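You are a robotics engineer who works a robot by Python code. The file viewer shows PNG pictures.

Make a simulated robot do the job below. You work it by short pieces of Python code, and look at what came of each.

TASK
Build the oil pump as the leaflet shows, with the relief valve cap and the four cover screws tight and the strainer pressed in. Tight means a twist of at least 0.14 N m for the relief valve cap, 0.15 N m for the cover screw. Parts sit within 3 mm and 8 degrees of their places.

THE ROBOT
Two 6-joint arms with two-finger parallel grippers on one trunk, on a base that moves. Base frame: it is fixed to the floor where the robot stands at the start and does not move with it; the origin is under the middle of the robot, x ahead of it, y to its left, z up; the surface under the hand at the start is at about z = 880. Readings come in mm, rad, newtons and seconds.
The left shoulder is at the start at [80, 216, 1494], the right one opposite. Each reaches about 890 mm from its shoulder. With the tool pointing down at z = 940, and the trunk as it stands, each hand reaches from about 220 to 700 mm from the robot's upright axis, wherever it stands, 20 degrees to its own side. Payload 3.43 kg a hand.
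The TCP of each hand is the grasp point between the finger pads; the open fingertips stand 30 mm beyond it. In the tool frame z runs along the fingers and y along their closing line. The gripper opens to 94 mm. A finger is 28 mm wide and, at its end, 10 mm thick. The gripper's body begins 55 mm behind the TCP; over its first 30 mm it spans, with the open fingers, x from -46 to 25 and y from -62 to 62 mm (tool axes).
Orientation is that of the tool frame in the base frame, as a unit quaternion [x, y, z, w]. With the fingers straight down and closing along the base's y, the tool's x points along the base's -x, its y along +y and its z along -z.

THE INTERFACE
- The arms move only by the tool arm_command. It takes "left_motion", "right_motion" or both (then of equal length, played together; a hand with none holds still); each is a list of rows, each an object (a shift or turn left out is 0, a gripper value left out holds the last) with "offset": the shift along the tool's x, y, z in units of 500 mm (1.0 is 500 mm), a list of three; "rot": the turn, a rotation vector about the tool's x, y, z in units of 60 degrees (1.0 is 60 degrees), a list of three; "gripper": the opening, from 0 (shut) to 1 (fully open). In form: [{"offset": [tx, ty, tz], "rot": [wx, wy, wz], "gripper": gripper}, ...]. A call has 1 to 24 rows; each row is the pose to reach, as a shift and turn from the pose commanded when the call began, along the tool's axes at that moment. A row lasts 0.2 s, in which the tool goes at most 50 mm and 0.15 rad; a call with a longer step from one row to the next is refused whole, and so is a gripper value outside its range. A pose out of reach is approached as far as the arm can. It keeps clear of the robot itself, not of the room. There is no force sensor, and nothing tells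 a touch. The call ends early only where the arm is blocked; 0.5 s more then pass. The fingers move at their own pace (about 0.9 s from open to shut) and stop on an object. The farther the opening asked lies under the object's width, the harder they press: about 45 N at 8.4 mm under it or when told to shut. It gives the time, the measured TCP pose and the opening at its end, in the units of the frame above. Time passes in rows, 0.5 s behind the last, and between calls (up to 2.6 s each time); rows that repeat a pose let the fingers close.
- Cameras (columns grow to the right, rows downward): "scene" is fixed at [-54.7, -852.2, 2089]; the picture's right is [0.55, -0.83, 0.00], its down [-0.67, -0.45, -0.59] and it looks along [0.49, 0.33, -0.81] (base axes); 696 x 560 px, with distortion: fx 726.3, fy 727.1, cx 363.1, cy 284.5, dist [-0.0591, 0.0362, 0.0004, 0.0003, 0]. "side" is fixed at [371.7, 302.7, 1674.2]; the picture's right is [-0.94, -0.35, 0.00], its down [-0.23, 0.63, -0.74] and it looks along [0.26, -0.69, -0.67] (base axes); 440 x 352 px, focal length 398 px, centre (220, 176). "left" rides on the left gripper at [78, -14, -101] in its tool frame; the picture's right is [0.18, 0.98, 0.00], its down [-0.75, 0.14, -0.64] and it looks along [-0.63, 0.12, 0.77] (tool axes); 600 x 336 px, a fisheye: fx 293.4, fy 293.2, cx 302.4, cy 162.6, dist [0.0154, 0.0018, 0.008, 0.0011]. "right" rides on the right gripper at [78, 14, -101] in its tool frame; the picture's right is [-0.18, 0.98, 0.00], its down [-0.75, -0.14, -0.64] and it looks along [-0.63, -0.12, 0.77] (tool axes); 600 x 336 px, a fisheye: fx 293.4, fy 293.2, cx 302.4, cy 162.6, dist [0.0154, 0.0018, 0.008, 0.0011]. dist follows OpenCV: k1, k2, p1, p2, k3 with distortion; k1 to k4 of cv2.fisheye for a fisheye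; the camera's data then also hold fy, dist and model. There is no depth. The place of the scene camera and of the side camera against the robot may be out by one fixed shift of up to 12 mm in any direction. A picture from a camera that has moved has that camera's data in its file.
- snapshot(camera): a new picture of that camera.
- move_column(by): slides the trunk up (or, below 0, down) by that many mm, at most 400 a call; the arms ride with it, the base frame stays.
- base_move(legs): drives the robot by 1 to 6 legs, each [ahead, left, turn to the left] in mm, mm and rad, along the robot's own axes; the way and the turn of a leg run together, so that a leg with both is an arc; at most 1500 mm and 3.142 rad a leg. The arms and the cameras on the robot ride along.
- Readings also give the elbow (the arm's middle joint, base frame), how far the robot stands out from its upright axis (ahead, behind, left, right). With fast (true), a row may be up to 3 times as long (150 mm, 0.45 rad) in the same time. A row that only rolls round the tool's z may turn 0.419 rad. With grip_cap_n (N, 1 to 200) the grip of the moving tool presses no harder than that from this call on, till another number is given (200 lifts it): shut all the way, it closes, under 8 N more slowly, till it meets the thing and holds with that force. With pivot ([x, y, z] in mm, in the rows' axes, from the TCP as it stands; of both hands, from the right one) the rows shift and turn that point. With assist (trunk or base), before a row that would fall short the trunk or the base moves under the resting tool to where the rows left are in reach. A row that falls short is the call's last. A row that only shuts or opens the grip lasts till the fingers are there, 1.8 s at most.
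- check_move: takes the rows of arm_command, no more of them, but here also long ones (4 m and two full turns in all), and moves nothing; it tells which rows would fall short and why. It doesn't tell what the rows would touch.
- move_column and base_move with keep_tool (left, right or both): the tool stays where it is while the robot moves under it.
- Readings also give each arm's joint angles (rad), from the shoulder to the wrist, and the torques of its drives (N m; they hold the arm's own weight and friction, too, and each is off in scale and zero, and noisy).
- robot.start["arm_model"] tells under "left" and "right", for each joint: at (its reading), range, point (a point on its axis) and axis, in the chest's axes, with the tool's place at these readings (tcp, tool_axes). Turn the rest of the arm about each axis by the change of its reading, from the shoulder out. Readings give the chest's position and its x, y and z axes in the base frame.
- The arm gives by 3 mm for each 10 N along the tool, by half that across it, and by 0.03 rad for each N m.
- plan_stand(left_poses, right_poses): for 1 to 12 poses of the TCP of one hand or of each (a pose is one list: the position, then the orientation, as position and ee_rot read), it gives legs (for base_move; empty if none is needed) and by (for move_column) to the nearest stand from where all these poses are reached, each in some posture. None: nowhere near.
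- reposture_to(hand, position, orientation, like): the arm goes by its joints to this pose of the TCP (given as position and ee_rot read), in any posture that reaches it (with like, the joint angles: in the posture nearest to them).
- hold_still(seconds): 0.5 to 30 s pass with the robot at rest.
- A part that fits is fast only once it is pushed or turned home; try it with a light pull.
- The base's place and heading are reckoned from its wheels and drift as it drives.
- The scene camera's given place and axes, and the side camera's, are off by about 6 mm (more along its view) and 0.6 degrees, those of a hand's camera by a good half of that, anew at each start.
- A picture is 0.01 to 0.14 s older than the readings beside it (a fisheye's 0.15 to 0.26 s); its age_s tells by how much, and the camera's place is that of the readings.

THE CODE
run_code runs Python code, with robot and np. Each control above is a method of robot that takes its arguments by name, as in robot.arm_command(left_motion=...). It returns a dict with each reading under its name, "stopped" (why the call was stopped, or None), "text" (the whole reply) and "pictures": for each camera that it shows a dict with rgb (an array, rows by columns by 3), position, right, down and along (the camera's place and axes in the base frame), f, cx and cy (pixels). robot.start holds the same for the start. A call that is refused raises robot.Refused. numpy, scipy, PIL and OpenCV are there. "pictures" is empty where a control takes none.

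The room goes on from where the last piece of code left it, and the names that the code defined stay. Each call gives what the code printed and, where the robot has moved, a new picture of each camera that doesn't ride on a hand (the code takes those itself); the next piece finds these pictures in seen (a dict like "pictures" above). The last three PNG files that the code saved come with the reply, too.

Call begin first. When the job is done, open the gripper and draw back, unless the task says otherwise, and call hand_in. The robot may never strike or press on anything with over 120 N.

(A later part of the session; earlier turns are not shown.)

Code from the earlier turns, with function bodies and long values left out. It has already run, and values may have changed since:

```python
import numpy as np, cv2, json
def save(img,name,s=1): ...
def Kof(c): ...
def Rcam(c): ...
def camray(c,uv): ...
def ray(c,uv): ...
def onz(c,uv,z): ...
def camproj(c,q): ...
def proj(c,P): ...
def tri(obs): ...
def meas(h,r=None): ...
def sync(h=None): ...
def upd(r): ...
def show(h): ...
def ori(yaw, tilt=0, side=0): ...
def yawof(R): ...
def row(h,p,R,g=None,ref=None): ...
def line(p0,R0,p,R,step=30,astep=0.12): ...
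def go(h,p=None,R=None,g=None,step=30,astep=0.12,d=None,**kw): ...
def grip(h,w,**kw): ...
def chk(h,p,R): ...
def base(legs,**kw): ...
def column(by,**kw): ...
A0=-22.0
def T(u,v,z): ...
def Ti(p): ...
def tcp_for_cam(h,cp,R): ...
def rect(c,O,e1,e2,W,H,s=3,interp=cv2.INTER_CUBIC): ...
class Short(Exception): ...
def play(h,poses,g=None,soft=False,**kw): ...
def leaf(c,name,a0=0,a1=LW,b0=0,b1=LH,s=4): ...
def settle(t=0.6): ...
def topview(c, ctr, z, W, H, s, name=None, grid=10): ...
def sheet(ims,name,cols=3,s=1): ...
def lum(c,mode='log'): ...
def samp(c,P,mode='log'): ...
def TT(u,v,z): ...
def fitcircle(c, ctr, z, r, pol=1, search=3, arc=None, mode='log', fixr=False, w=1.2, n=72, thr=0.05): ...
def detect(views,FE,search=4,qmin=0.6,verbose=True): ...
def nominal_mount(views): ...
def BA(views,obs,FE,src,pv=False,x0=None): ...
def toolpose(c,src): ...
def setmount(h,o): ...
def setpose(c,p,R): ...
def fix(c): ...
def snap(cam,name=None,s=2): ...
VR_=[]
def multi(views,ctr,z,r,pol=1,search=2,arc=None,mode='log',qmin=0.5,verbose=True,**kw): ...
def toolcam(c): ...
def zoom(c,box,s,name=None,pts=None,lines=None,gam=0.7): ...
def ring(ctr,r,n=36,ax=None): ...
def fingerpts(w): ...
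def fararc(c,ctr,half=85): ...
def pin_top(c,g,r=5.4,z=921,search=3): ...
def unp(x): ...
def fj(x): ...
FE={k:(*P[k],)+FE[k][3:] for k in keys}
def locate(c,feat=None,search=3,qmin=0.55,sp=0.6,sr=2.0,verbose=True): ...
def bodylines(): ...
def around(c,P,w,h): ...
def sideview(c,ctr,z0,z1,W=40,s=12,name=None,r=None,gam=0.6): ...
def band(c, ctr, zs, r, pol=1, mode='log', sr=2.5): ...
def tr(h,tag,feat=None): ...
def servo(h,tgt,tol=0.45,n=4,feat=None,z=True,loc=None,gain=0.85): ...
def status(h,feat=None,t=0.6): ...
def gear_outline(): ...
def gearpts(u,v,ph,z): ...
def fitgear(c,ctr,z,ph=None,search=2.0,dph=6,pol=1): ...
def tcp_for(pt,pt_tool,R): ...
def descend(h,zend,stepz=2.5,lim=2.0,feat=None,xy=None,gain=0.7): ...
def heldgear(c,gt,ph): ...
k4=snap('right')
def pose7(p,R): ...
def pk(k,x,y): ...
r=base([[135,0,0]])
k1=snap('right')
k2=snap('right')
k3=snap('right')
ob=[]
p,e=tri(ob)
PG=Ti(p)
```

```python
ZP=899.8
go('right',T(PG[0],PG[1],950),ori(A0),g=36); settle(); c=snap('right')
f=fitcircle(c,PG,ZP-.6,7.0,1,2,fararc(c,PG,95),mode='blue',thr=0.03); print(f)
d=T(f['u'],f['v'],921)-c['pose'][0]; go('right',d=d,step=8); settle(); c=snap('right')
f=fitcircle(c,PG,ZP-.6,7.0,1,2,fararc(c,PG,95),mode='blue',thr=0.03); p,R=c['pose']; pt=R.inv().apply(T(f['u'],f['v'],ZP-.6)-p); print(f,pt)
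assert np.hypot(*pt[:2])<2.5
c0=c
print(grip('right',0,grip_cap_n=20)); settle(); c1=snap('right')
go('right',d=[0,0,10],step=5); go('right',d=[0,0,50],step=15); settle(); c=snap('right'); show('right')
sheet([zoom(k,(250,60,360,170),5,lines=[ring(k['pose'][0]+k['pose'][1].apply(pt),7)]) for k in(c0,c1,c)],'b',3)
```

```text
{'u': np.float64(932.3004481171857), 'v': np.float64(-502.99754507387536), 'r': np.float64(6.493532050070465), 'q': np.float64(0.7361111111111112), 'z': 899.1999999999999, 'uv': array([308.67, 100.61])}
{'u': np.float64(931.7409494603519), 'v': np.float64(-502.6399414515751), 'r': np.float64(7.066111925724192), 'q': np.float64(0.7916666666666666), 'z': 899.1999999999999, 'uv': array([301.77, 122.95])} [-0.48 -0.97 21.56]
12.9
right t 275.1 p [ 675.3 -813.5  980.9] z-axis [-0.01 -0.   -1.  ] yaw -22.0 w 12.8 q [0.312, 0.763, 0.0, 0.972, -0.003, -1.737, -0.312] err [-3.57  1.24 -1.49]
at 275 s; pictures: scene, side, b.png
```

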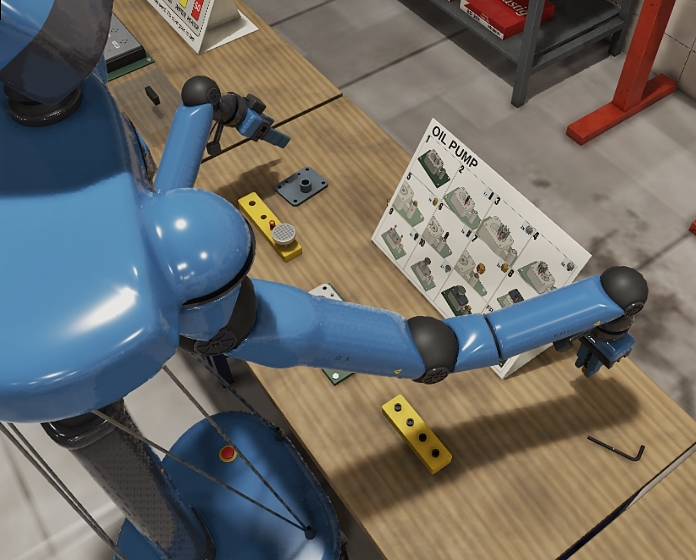

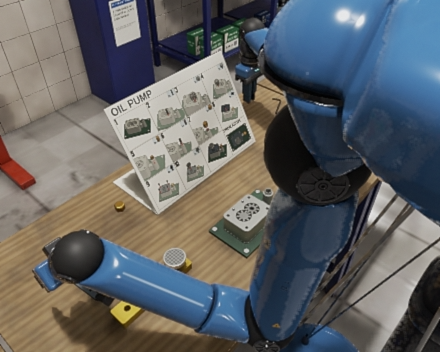

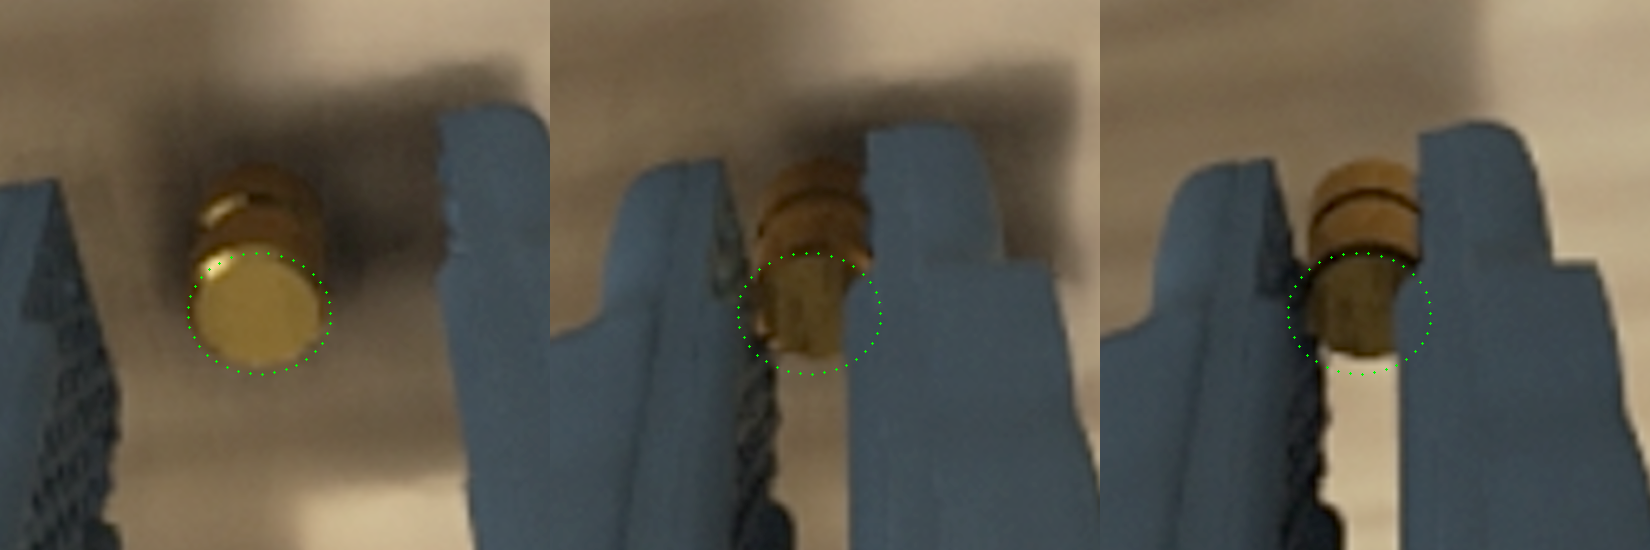

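```python
go('right',T(830,-510,975),step=30)
column(88); settle(1.5); sync()
go('right',T(720,-400,1010),step=35)
go('right',T(615,-170,1005),ori(A0),step=35); settle(); show('right')
c=snap('right','r')
ob=detect([c],FE,search=9)
```

```text
chest [225.9, -200.4, 1493.2]
right t 283.7 p [ 503.9 -387.7 1004. ] z-axis [-0.  0. -1.] yaw -22.0 w 12.8 q [-0.532, -0.162, 0.0, 2.103, 0.003, -1.939, 0.536] err [-2.63  0.3  -1.  ]
0  FL(648.5 -75.1 r3.9 q1.0) NL(590.6 -76.2 r3.9 q1.0) NR(592.2 -158.2 r4.0 q1.0) PL(620.0 -100.7 r19.7 q0.9) PR(620.6 -132.7 r19.6 q0.8)
at 284 s; pictures: scene, side, r.png
```

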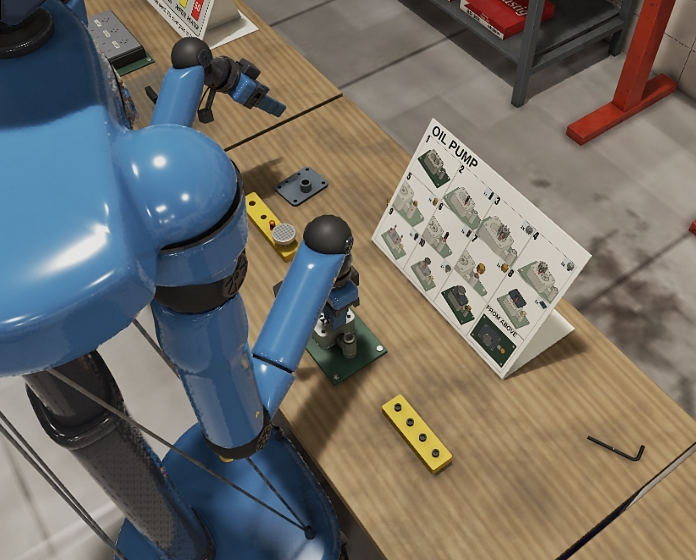

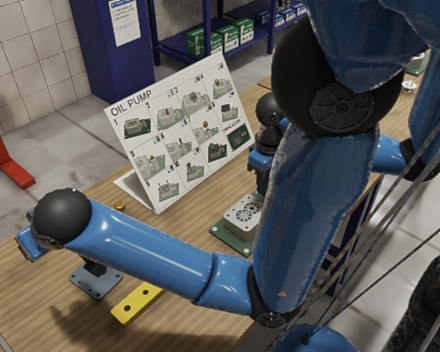

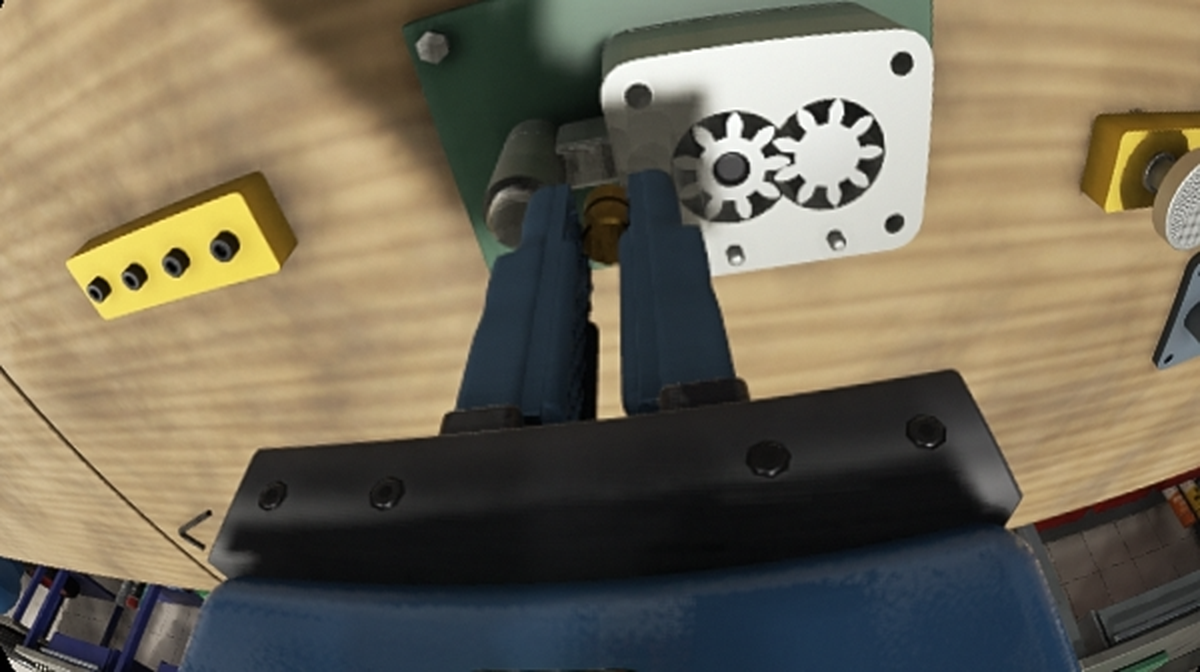

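```python
locate.__defaults__=(None,3,0.55,1.0,2.5,True)
TW=np.array(FE['TW'][:3])
go('right',T(TW[0],TW[1],1005),step=20)
go('left',T(700,150,1030),ori(A0-15,10),g=0,step=40)
go('left',T(655,-30,1000),ori(A0-38),step=35); go('left',T(655,-30,975))
c=servo('right',[TW[0]-0.5,TW[1],997],tol=0.6,n=2)
cl=locate(snap('left','l'))
sheet([sideview(k,TW,935,990,r=6.75) for k in(c,cl)],'a',2)
print(*band(cl,TW,[957,959,961,963],6.75,pol=0,mode='yel'),sep='\n');print(*band(c,TW,[957,959,961,963],6.75,pol=0,mode='yel'),sep='\n')
```

```text
servo n 6 err [ 0.02  1.58 -7.89]
 servo n 6 err [ 0.02  0.13 -2.1 ]
locate left ['FL', 'FR', 'NL', 'NR', 'PL', 'PR', 'TW'] corr [ 0.97  0.05  0.34  0.75 -0.69 -2.18] res 0.08 tcp [656.3  -29.09 974.69]
[[957.     0.29   6.29]
 [959.     0.31   6.55]
 [961.     2.01   6.74]
 [963.     1.75   7.05]]
[-0.98 -0.18]
[[957.     0.36   5.58]
 [959.     0.67   5.68]
 [961.     0.83   5.73]
 [963.     0.82   5.73]]
[-0.18 -0.98]
at 291 s; pictures: scene, side, l.png, a.png
```

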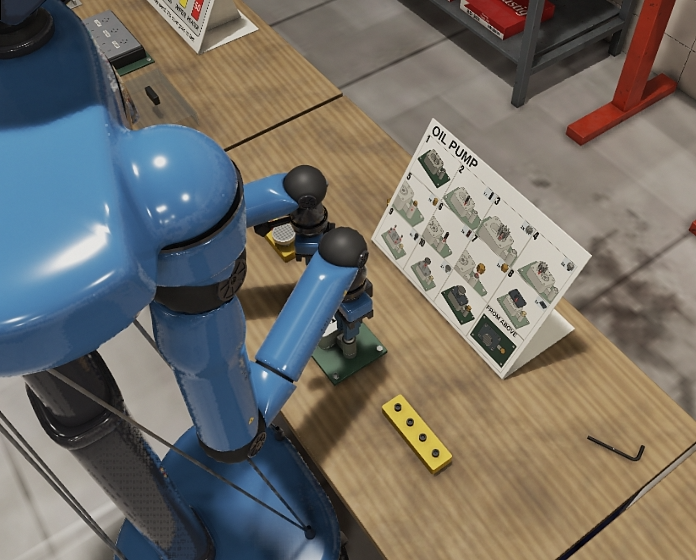

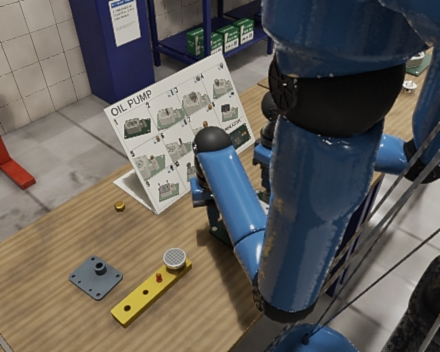

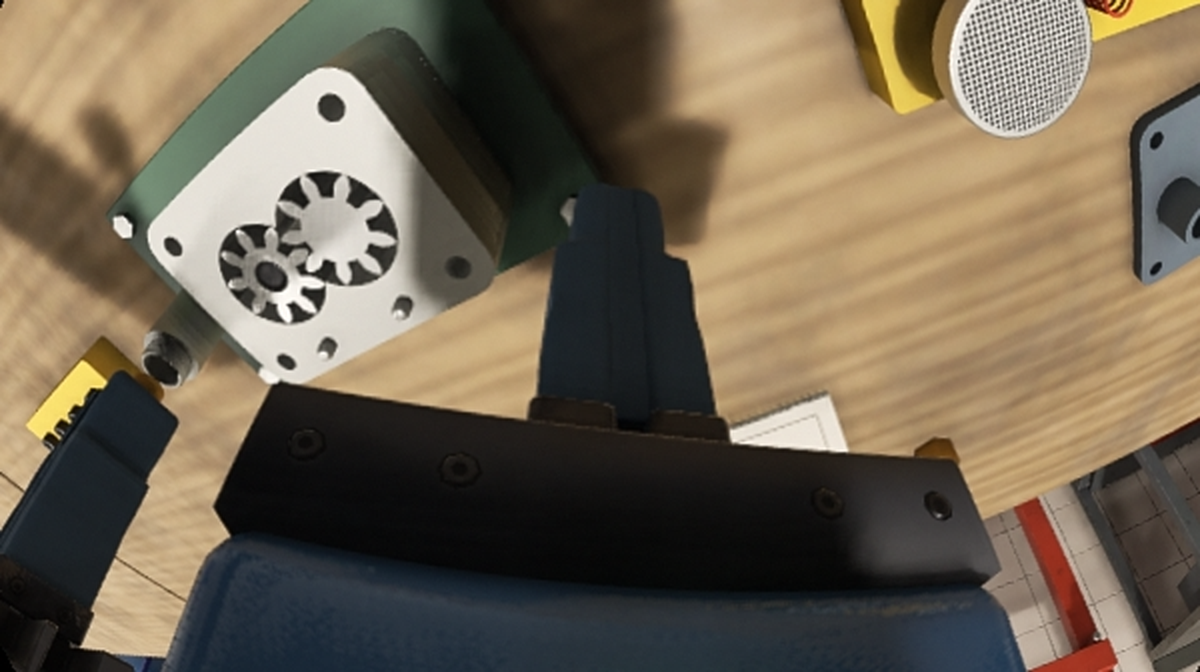

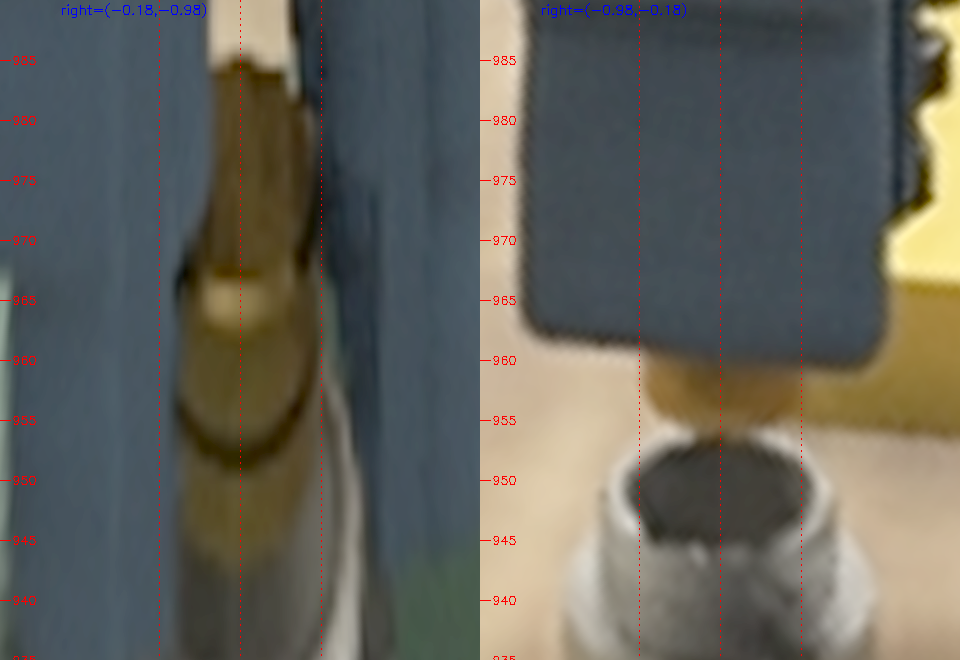

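```python
xy=[TW[0]-0.25,TW[1]]
c,ok=descend('right',980.6,stepz=3,lim=2.2,xy=xy)
if ok:
    grip('right',24); settle(0.8); go('right',d=[0,0,25],step=10); go('right',T(TW[0]+45,TW[1],1005),g=60); c=status('right')
    zoom(c,around(c,T(*TW),80,60),10,'a');
```

```text
true [ 622.29 -201.23  999.19] n 6 true-cmd [-0.46 -1.44  0.9 ] rot [ 2.98  1.8  -1.79] w 12.8 tq [-0.74, 6.21, 1.69, 7.7, 0.15, -0.09, 0.0]
 true [ 623.44 -200.25  996.05] n 6 true-cmd [ 0.56 -0.53  0.75] rot [ 2.3   1.69 -2.36] w 12.8 tq [-0.61, 6.35, 0.66, 7.54, 0.13, -0.04, 0.02]
 true [ 623.12 -201.13  992.99] n 6 true-cmd [ 0.91 -0.79  0.69] rot [ 2.3   1.47 -2.71] w 12.8 tq [-0.54, 6.07, 0.73, 7.61, 0.15, -0.15, -0.05]
 true [ 622.73 -201.41  990.74] n 6 true-cmd [ 0.97 -1.06  1.44] rot [ 2.66  1.3  -1.93] w 12.8 tq [-0.39, 6.63, 1.07, 7.76, 0.07, -0.05, 0.01]
 true [ 622.18 -200.95  988.2 ] n 6 true-cmd [ 0.59 -0.8   1.91] rot [ 1.72 -1.05 -2.22] w 12.8 tq [-0.82, 5.48, 1.0, 7.31, 0.61, -0.3, -0.02]
 true [ 622.29 -200.99  984.43] n 6 true-cmd [ 0.49 -0.71  1.14] rot [ 2.13  0.51 -3.07] w 12.8 tq [-0.92, 6.41, 0.78, 7.68, 0.09, -0.08, -0.06]
 true [ 622.96 -201.54  981.79] n 6 true-cmd [ 1.02 -1.15  1.5 ] rot [ 3.41  0.85 -2.56] w 12.8 tq [-0.44, 5.78, 0.91, 7.9, 0.06, 0.04, 0.04]
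 true [ 622.2  -200.95  980.09] n 6 true-cmd [ 0.6  -0.85  0.99] rot [ 2.07 -1.87 -2.77] w 12.8 tq [-1.68, 5.23, 0.95, 7.47, 0.52, -0.36, 0.0]
 true [ 668.28 -200.51 1006.71] n 3 true-cmd [0.55 0.63 1.71] rot [ 1.52 -0.83 -3.25] w 60.0 tq [-0.15, 8.65, 1.01, 7.41, 0.19, -0.08, -0.03]
at 304 s; pictures: scene, side, a.png
```

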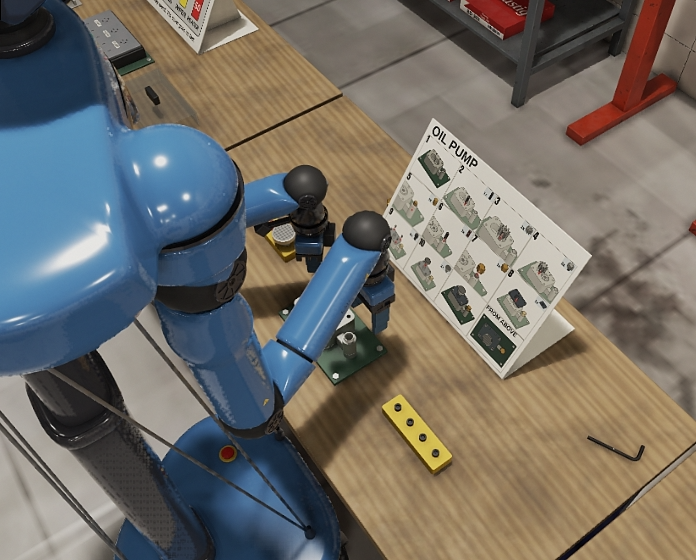

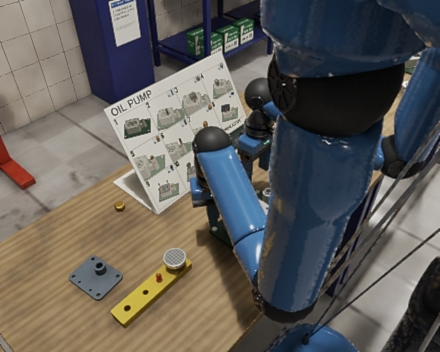

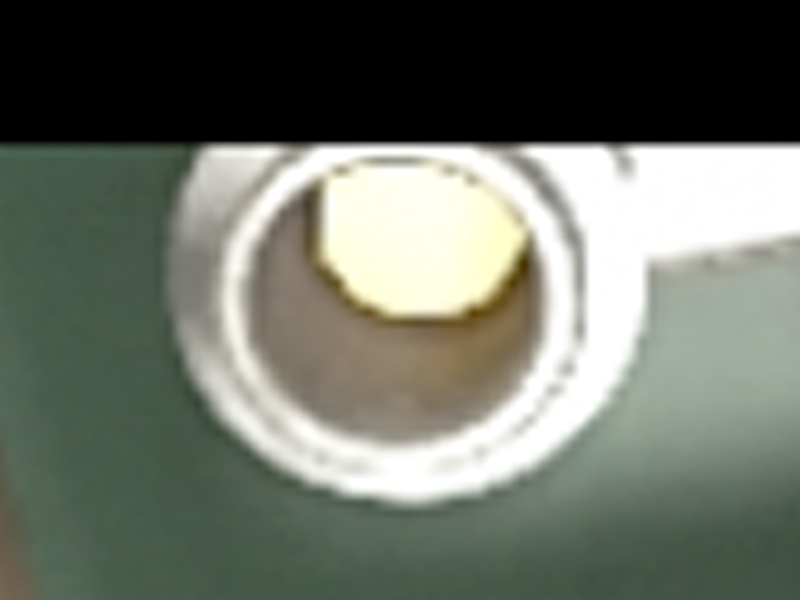

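```python
for z in(915,920,925,930):
    g=Ti(onz(c,np.array(around(c,T(*TW),80,60)[:2])+np.array((425,210))/10,z)); f=fitcircle(c,g,z,6.3,-1,1,fararc(c,g,70)); print(z,f and (f['u']-TW[0],f['v']-TW[1],f['r'],f['q']))
go('right',T(655,-375,1000),ori(A0+38),g=0); go('right',T(655,-375,970))
SP=np.array([657.3,146,919.6])
go('left',d=[0,0,25]); go('left',T(SP[0],SP[1],1000),ori(A0-60),g=34,step=35); settle(); k1=snap('left')
go('left',T(SP[0],SP[1],972),ori(A0-90)); settle(); k2=snap('left'); show('left')
sheet([zoom(k,around(k,T(*SP),80,80),8,lines=[ring(T(*SP),6.2)]) for k in(k1,k2)],'a',2)
sheet([sideview(k,SP,885,935,W=30,r=6.2) for k in(VR_[4],VR_[0],k1,k2)],'b',4)
```

```text
915 (np.float64(1.4211250925480954), np.float64(-0.5852016561520657), np.float64(6.3965810671625665), np.float64(1.0))
920 (np.float64(0.6070828190715929), np.float64(-0.18072727295501068), np.float64(6.234517347762374), np.float64(1.0))
925 (np.float64(-0.20426333585976408), np.float64(0.2228762430411848), np.float64(6.069827532631301), np.float64(1.0))
930 (np.float64(-1.018012612763414), np.float64(0.6273681300532701), np.float64(5.9073689289843925), np.float64(1.0))
left t 312.1 p [ 665.4 -111.4  972.1] z-axis [-0.  0. -1.] yaw -112.0 w 34.1 q [0.108, -0.157, 0.0, 1.991, -0.002, -1.836, -1.679] err [ 1.27 -0.54  0.1 ]
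at 312 s; pictures: scene, side, a.png, b.png
```

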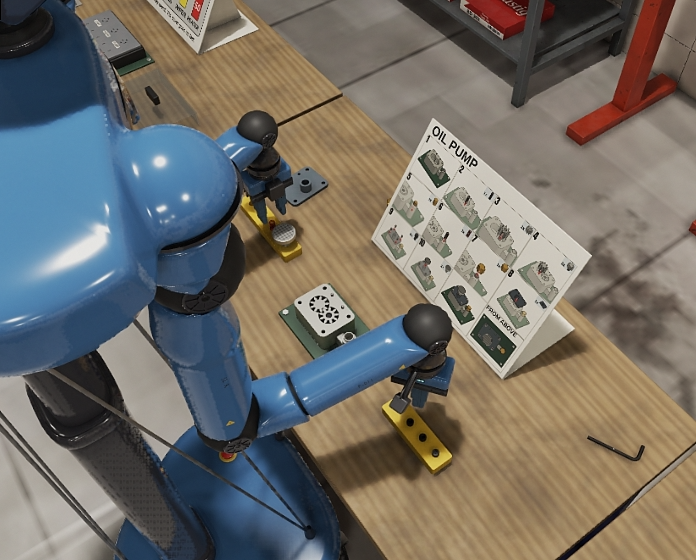

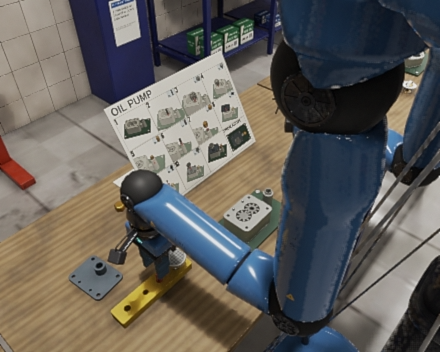

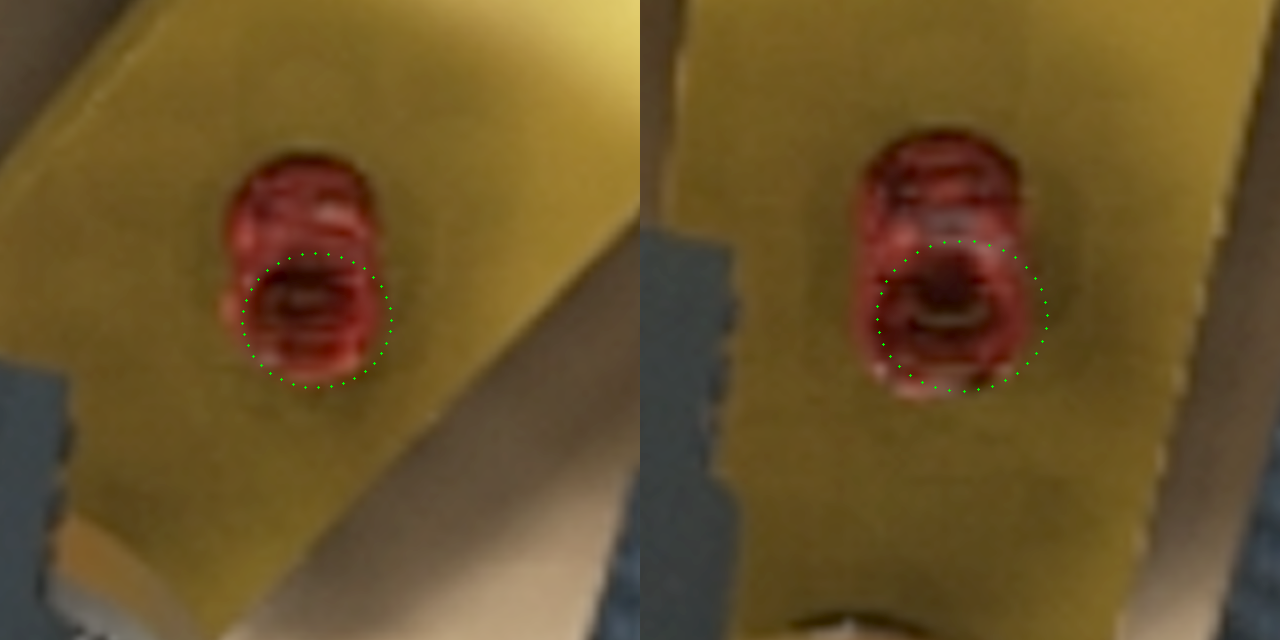

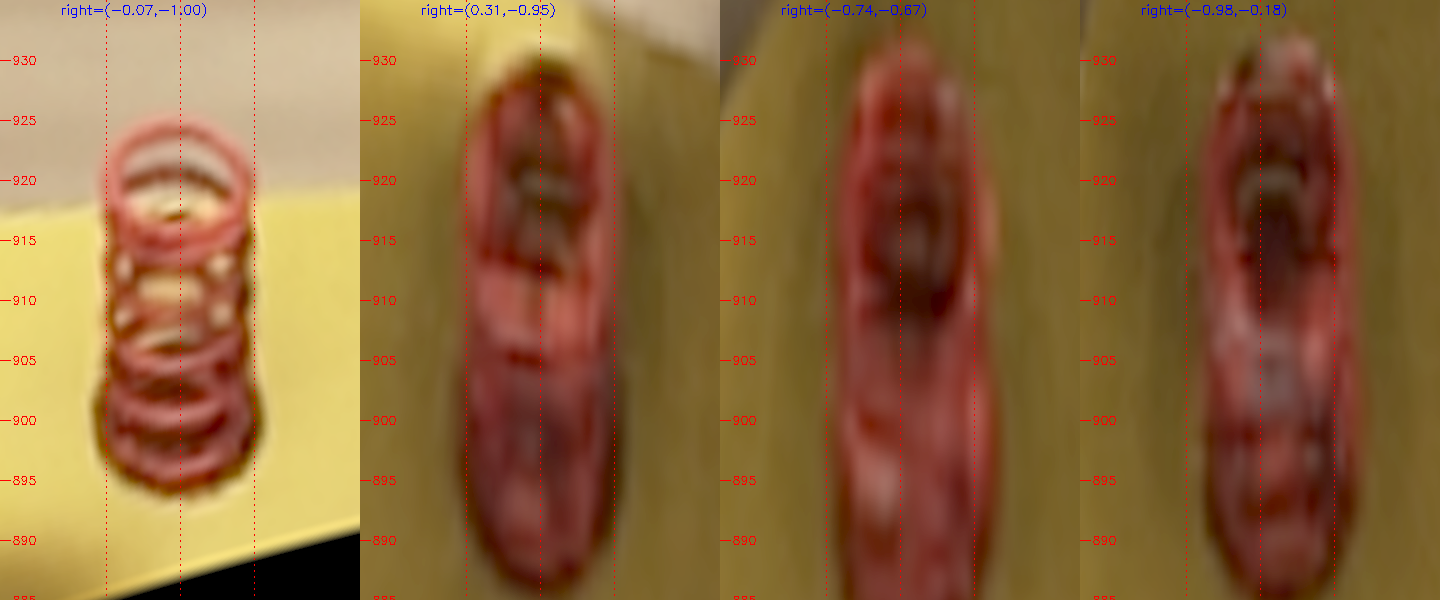

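```python
SP=np.array([655.7,145.7,919.8])
d=T(SP[0],SP[1],941)-k2['pose'][0]; go('left',d=d,step=8); settle(); c0=snap('left')
f=fitcircle(c0,SP,SP[2],6.2,-1,2,fararc(c0,SP,100),mode='red',thr=0.03); p,R=c0['pose']; pt=R.inv().apply(T(f['u'],f['v'],SP[2])-p); print(f,pt)
assert np.hypot(*pt[:2])<2.5
if abs(pt[1])>0.6: go('left',d=R.apply([pt[0],pt[1],0])); settle()
print(grip('left',0,grip_cap_n=15)); settle(); c1=snap('left')
go('left',d=[0,0,16],step=4); go('left',d=[0,0,55],step=15); settle(); c=snap('left'); show('left')
sheet([zoom(k,(250,60,360,170),5,lines=[ring(k['pose'][0]+k['pose'][1].apply(pt),6.2)]) for k in(c0,c1,c)],'b',3)
```

```text
{'u': np.float64(656.3034104584082), 'v': np.float64(145.77179802960387), 'r': np.float64(6.250089305160224), 'q': np.float64(0.8888888888888888), 'z': np.float64(919.8), 'uv': array([308.2 , 125.46])} [ 0.62  1.55 21.13]
12.2
left t 321.3 p [ 663.9 -110.9 1011.7] z-axis [-0.01  0.   -1.  ] yaw -112.0 w 12.2 q [0.108, -0.138, 0.0, 2.1, -0.002, -1.963, -1.681] err [ 1.06 -0.82  0.04]
at 321 s; pictures: scene, side, b.png
```

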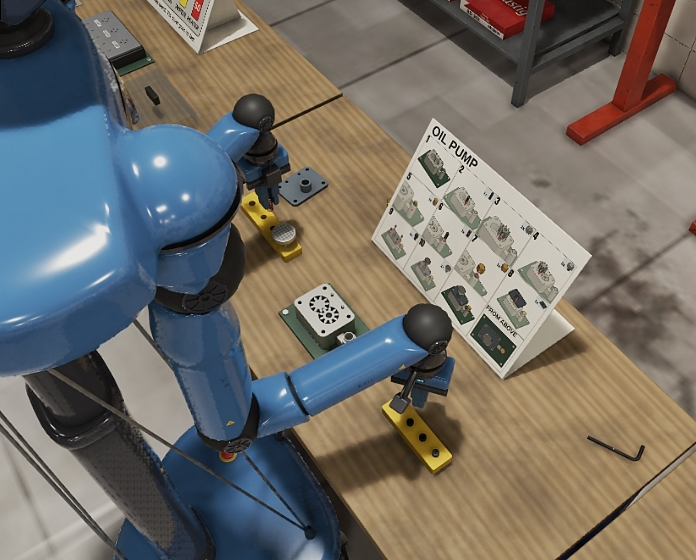

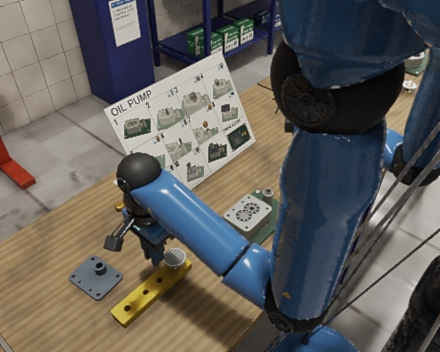

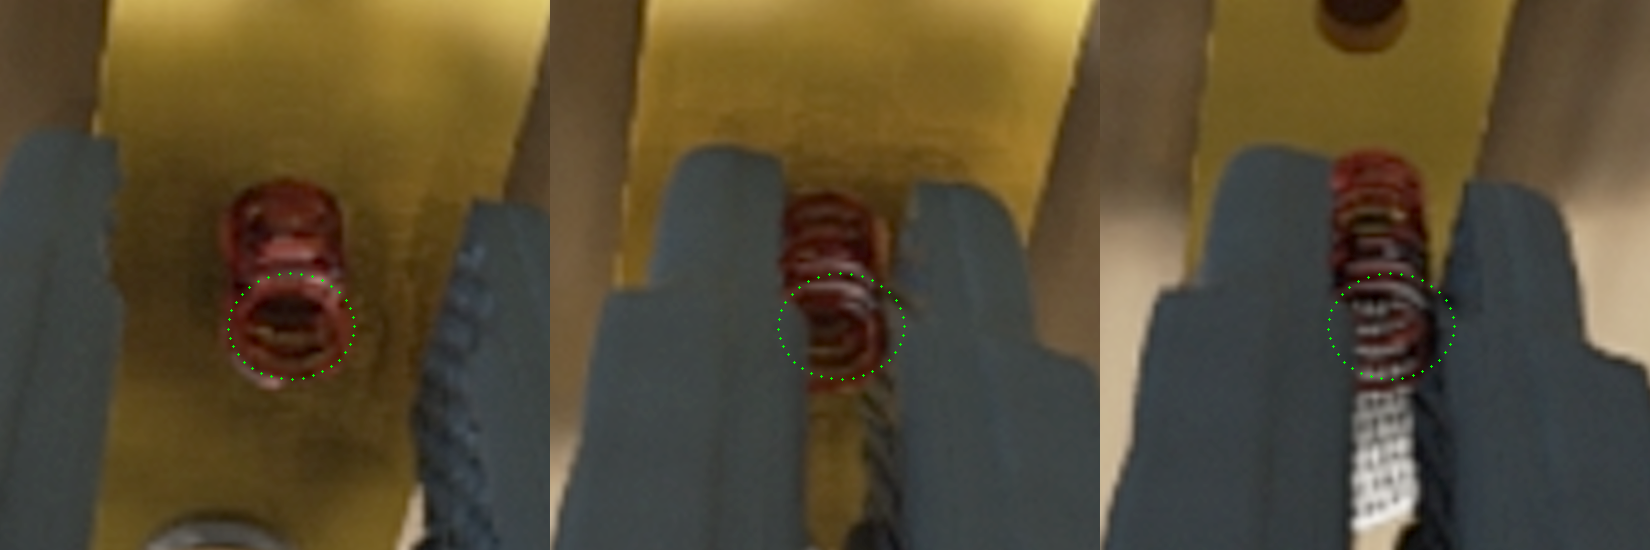

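```python
print(chk('left',T(TW[0],TW[1],1012),ori(A0)))
go('left',T(640,-40,1014),ori(A0-30),step=35)
go('left',T(TW[0],TW[1],1014),ori(A0),step=30)
c=servo('left',[TW[0],TW[1],1010],tol=0.6,n=2)
cr=locate(snap('right','r'))
sheet([sideview(k,TW,935,995,r=6.2) for k in(c,cr)],'a',2)
print(*band(cr,TW,[960,963,966,969],6.2,pol=-1,mode='red'),sep='\n');print(*band(c,TW,[960,963,966,969],6.2,pol=-1,mode='red'),sep='\n')
```

```text
every row is in reach
 servo n 6 err [-1.38 -0.87 -1.74]
 servo n 6 err [-0.36  0.14 -1.44]
locate: too few ['FR']
[[960.    -1.35   5.61]
 [963.    -1.74   5.99]
 [966.    -1.08   5.55]
 [969.    -1.35   5.65]]
[ 0.98 -0.18]
[[960.    -0.48   5.6 ]
 [963.    -0.43   4.84]
 [966.    -0.32   5.04]
 [969.    -0.05   5.06]]
[ 0.2  -0.98]
at 327 s; pictures: scene, side, r.png, a.png
```

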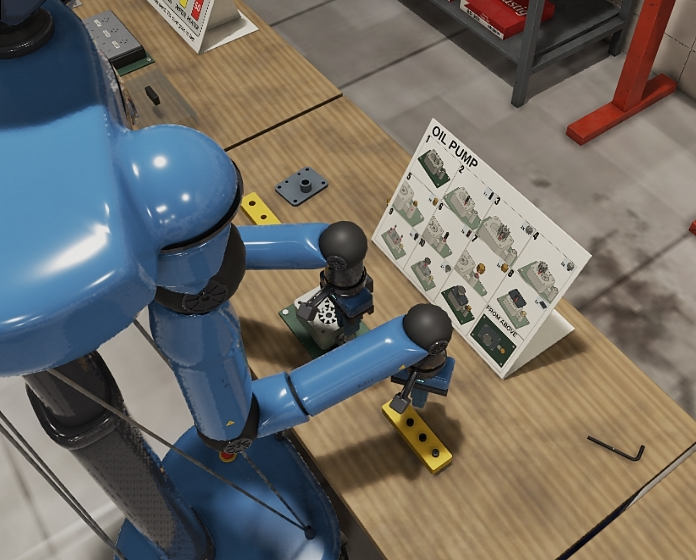

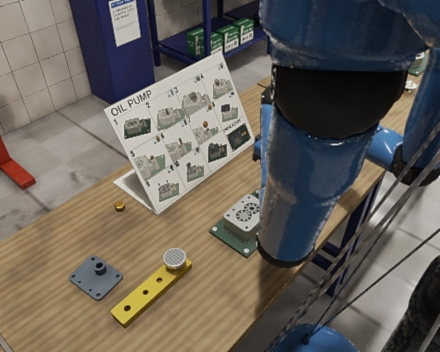

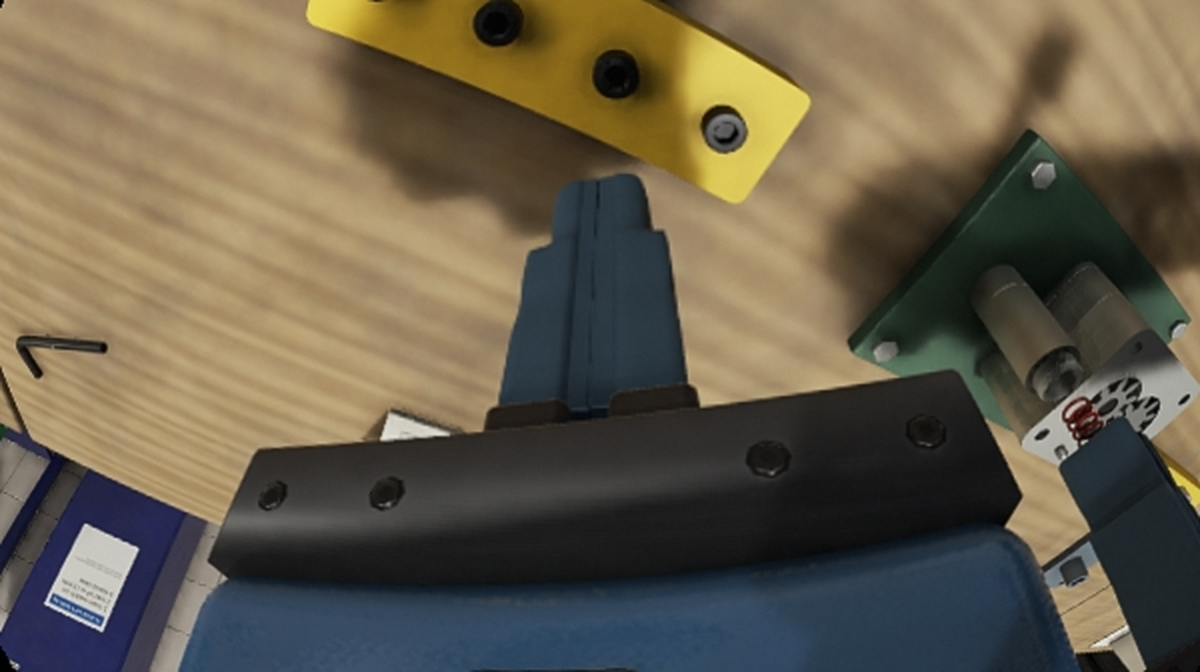

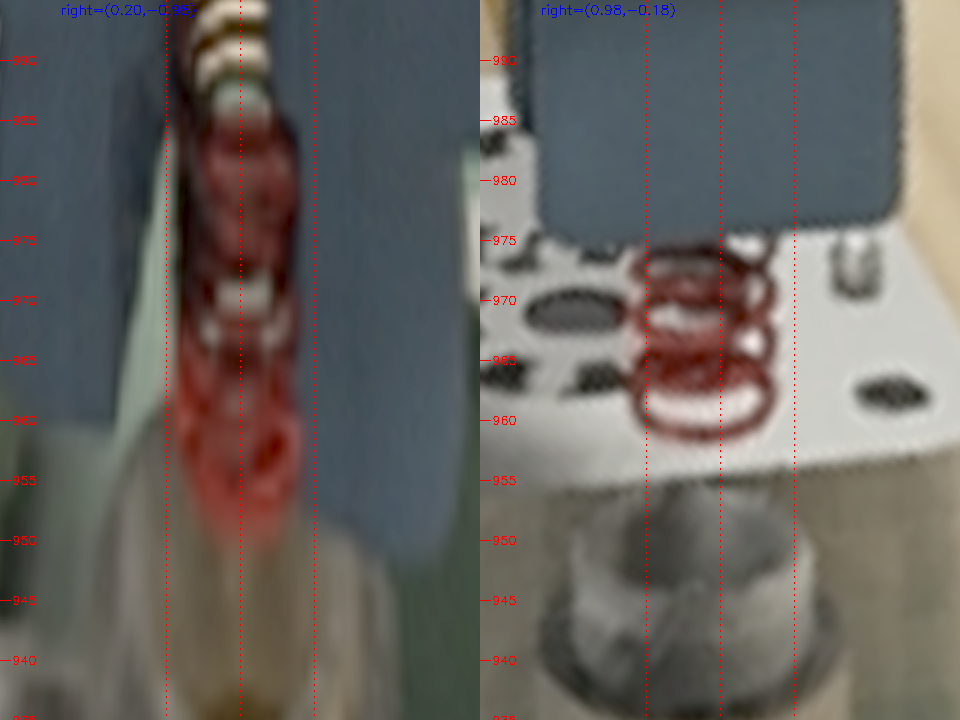

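```python
xy=[TW[0]-0.4,TW[1]]
c,ok=descend('left',980.8,stepz=4,lim=2.2,xy=xy)
if ok:
    grip('left',24); settle(0.8); go('left',d=[0,0,25],step=10); go('left',d=T(15,0,0),g=60); c=status('left')
    cr=locate(snap('right'))
    sheet([zoom(c,around(c,T(*TW),60,60),10),sideview(cr,TW,925,975,r=6.2)],'a',2)
```

```text
true [ 623.12 -201.3  1011.42] n 6 true-cmd [ 1.56  0.58 -1.1 ] rot [ 0.44 -1.45  0.21] w 12.2 tq [-1.02, 10.79, 1.25, 5.91, -0.17, 0.06, 0.09]
 true [ 622.49 -201.91 1006.98] n 6 true-cmd [ 1.48 -0.14 -1.55] rot [ 0.77 -1.31  0.08] w 12.2 tq [-0.81, 11.54, 1.14, 6.47, -0.24, 0.01, 0.0]
 true [ 622.38 -201.81 1003.37] n 6 true-cmd [ 1.48 -0.58 -1.15] rot [ 0.96 -0.85 -0.13] w 12.2 tq [-0.45, 11.17, 1.7, 6.22, -0.15, 0.05, 0.0]
 true [ 621.96 -200.08  999.73] n 5 true-cmd [ 1.1   0.67 -0.8 ] rot [-0.61 -0.54  0.02] w 12.2 tq [-1.08, 10.71, 1.97, 6.64, -0.16, 0.1, 0.09]
 true [ 621.96 -201.43  995.27] n 5 true-cmd [ 0.84  0.02 -1.25] rot [ 0.07 -1.06 -0.76] w 12.2 tq [-0.92, 11.4, 1.88, 6.24, -0.16, 0.04, -0.03]
 true [ 622.67 -201.46  990.75] n 5 true-cmd [ 1.28 -0.21 -1.78] rot [ 0.69 -0.38 -0.17] w 12.2 tq [-1.41, 11.17, 1.75, 7.14, -0.24, 0.16, 0.0]
 true [ 623.24 -200.92  986.43] n 5 true-cmd [ 2.1   0.09 -2.09] rot [ 0.2  -0.16 -0.2 ] w 12.2 tq [-0.32, 12.11, 1.81, 6.64, -0.34, 0.28, 0.01]
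 true [ 622.13 -200.04  983.64] n 5 true-cmd [ 1.62  1.13 -0.88] rot [ 0.6  -0.33  0.21] w 12.2 tq [-1.45, 11.08, 1.98, 6.37, -0.15, 0.07, 0.0]
 true [ 621.85 -201.21  980.19] n 5 true-cmd [ 1.2   0.66 -1.49] rot [ 0.41 -0.44 -1.02] w 12.2 tq [-1.25, 11.0, 1.92, 6.68, -0.15, -0.01, -0.01]
 true [ 637.38 -201.84 1004.31] n 7 true-cmd [ 1.73  0.03 -2.37] rot [-1.   -1.6  -0.76] w 59.9 tq [-0.8, 11.56, 1.28, 6.65, -0.15, 0.17, 0.03]
locate right ['NL', 'PR'] corr [ 1.92 -0.94 -0.58 -1.13 -0.04 -3.09] res 0.08 tcp [ 654.52 -376.36  969.11]
at 344 s; pictures: scene, side, a.png
```

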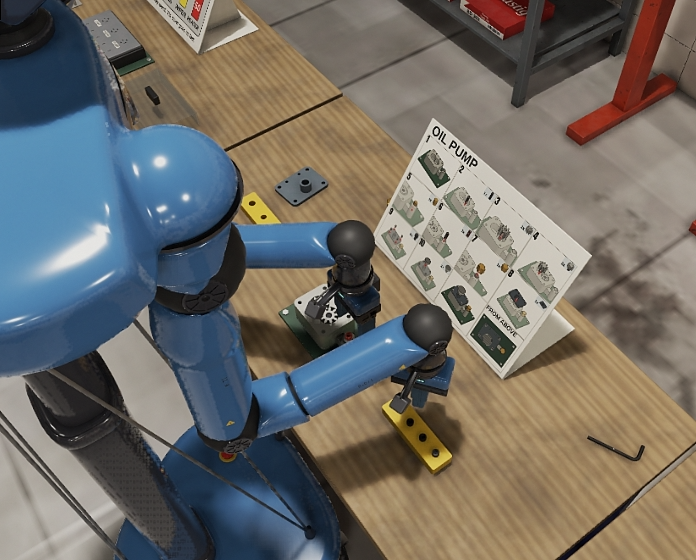

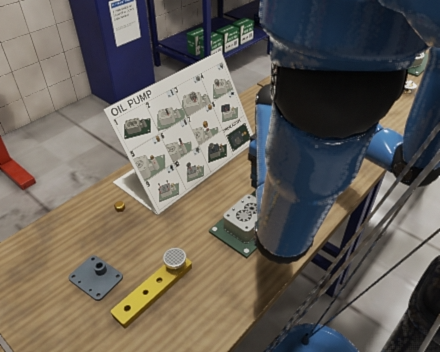

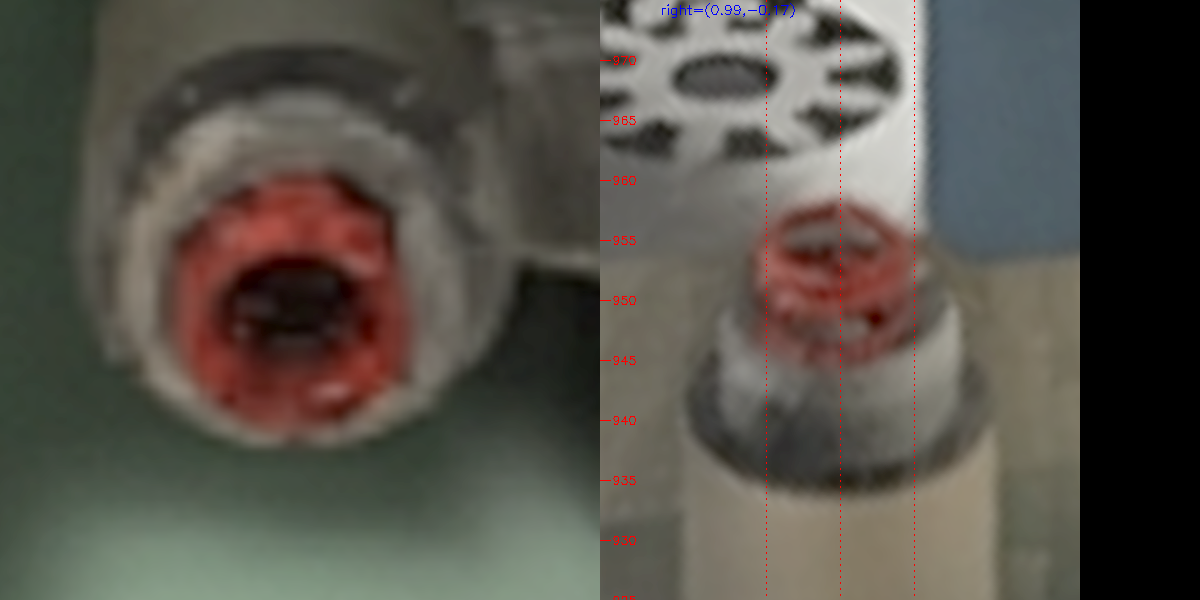

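```python
go('right',T(680,-420,1020),ori(A0,15),step=30)
go('left',T(680,60,1020),ori(A0,10),g=60,step=40)
go('left',T(780,110,1030),ori(A0,12),step=40)
column(-40); settle(1.2); sync()
settle(); k1=snap('left')
go('left',T(860,140,990),ori(A0-45,12)); settle(); k2=snap('left')
go('left',T(910,130,985),ori(A0-90,15)); settle(); k3=snap('left'); show('left')
sheet([k['rgb'] for k in(k1,k2,k3)],'a',2,1.3)
sheet([zoom(k,around(k,T(910,63,892),80,80),7) for k in(k1,k2,k3)],'b',3)
```

```text
chest [226.5, -201.3, 1453.3]
left t 356.5 p [ 892.7 -220.1  985.8] z-axis [-0.1  -0.24 -0.97] yaw -111.8 w 59.9 q [0.126, 0.579, 0.0, 1.148, 0.262, -1.752, -1.649] err [0.26 0.26 0.8 ]
at 356 s; pictures: scene, side, a.png, b.png
```

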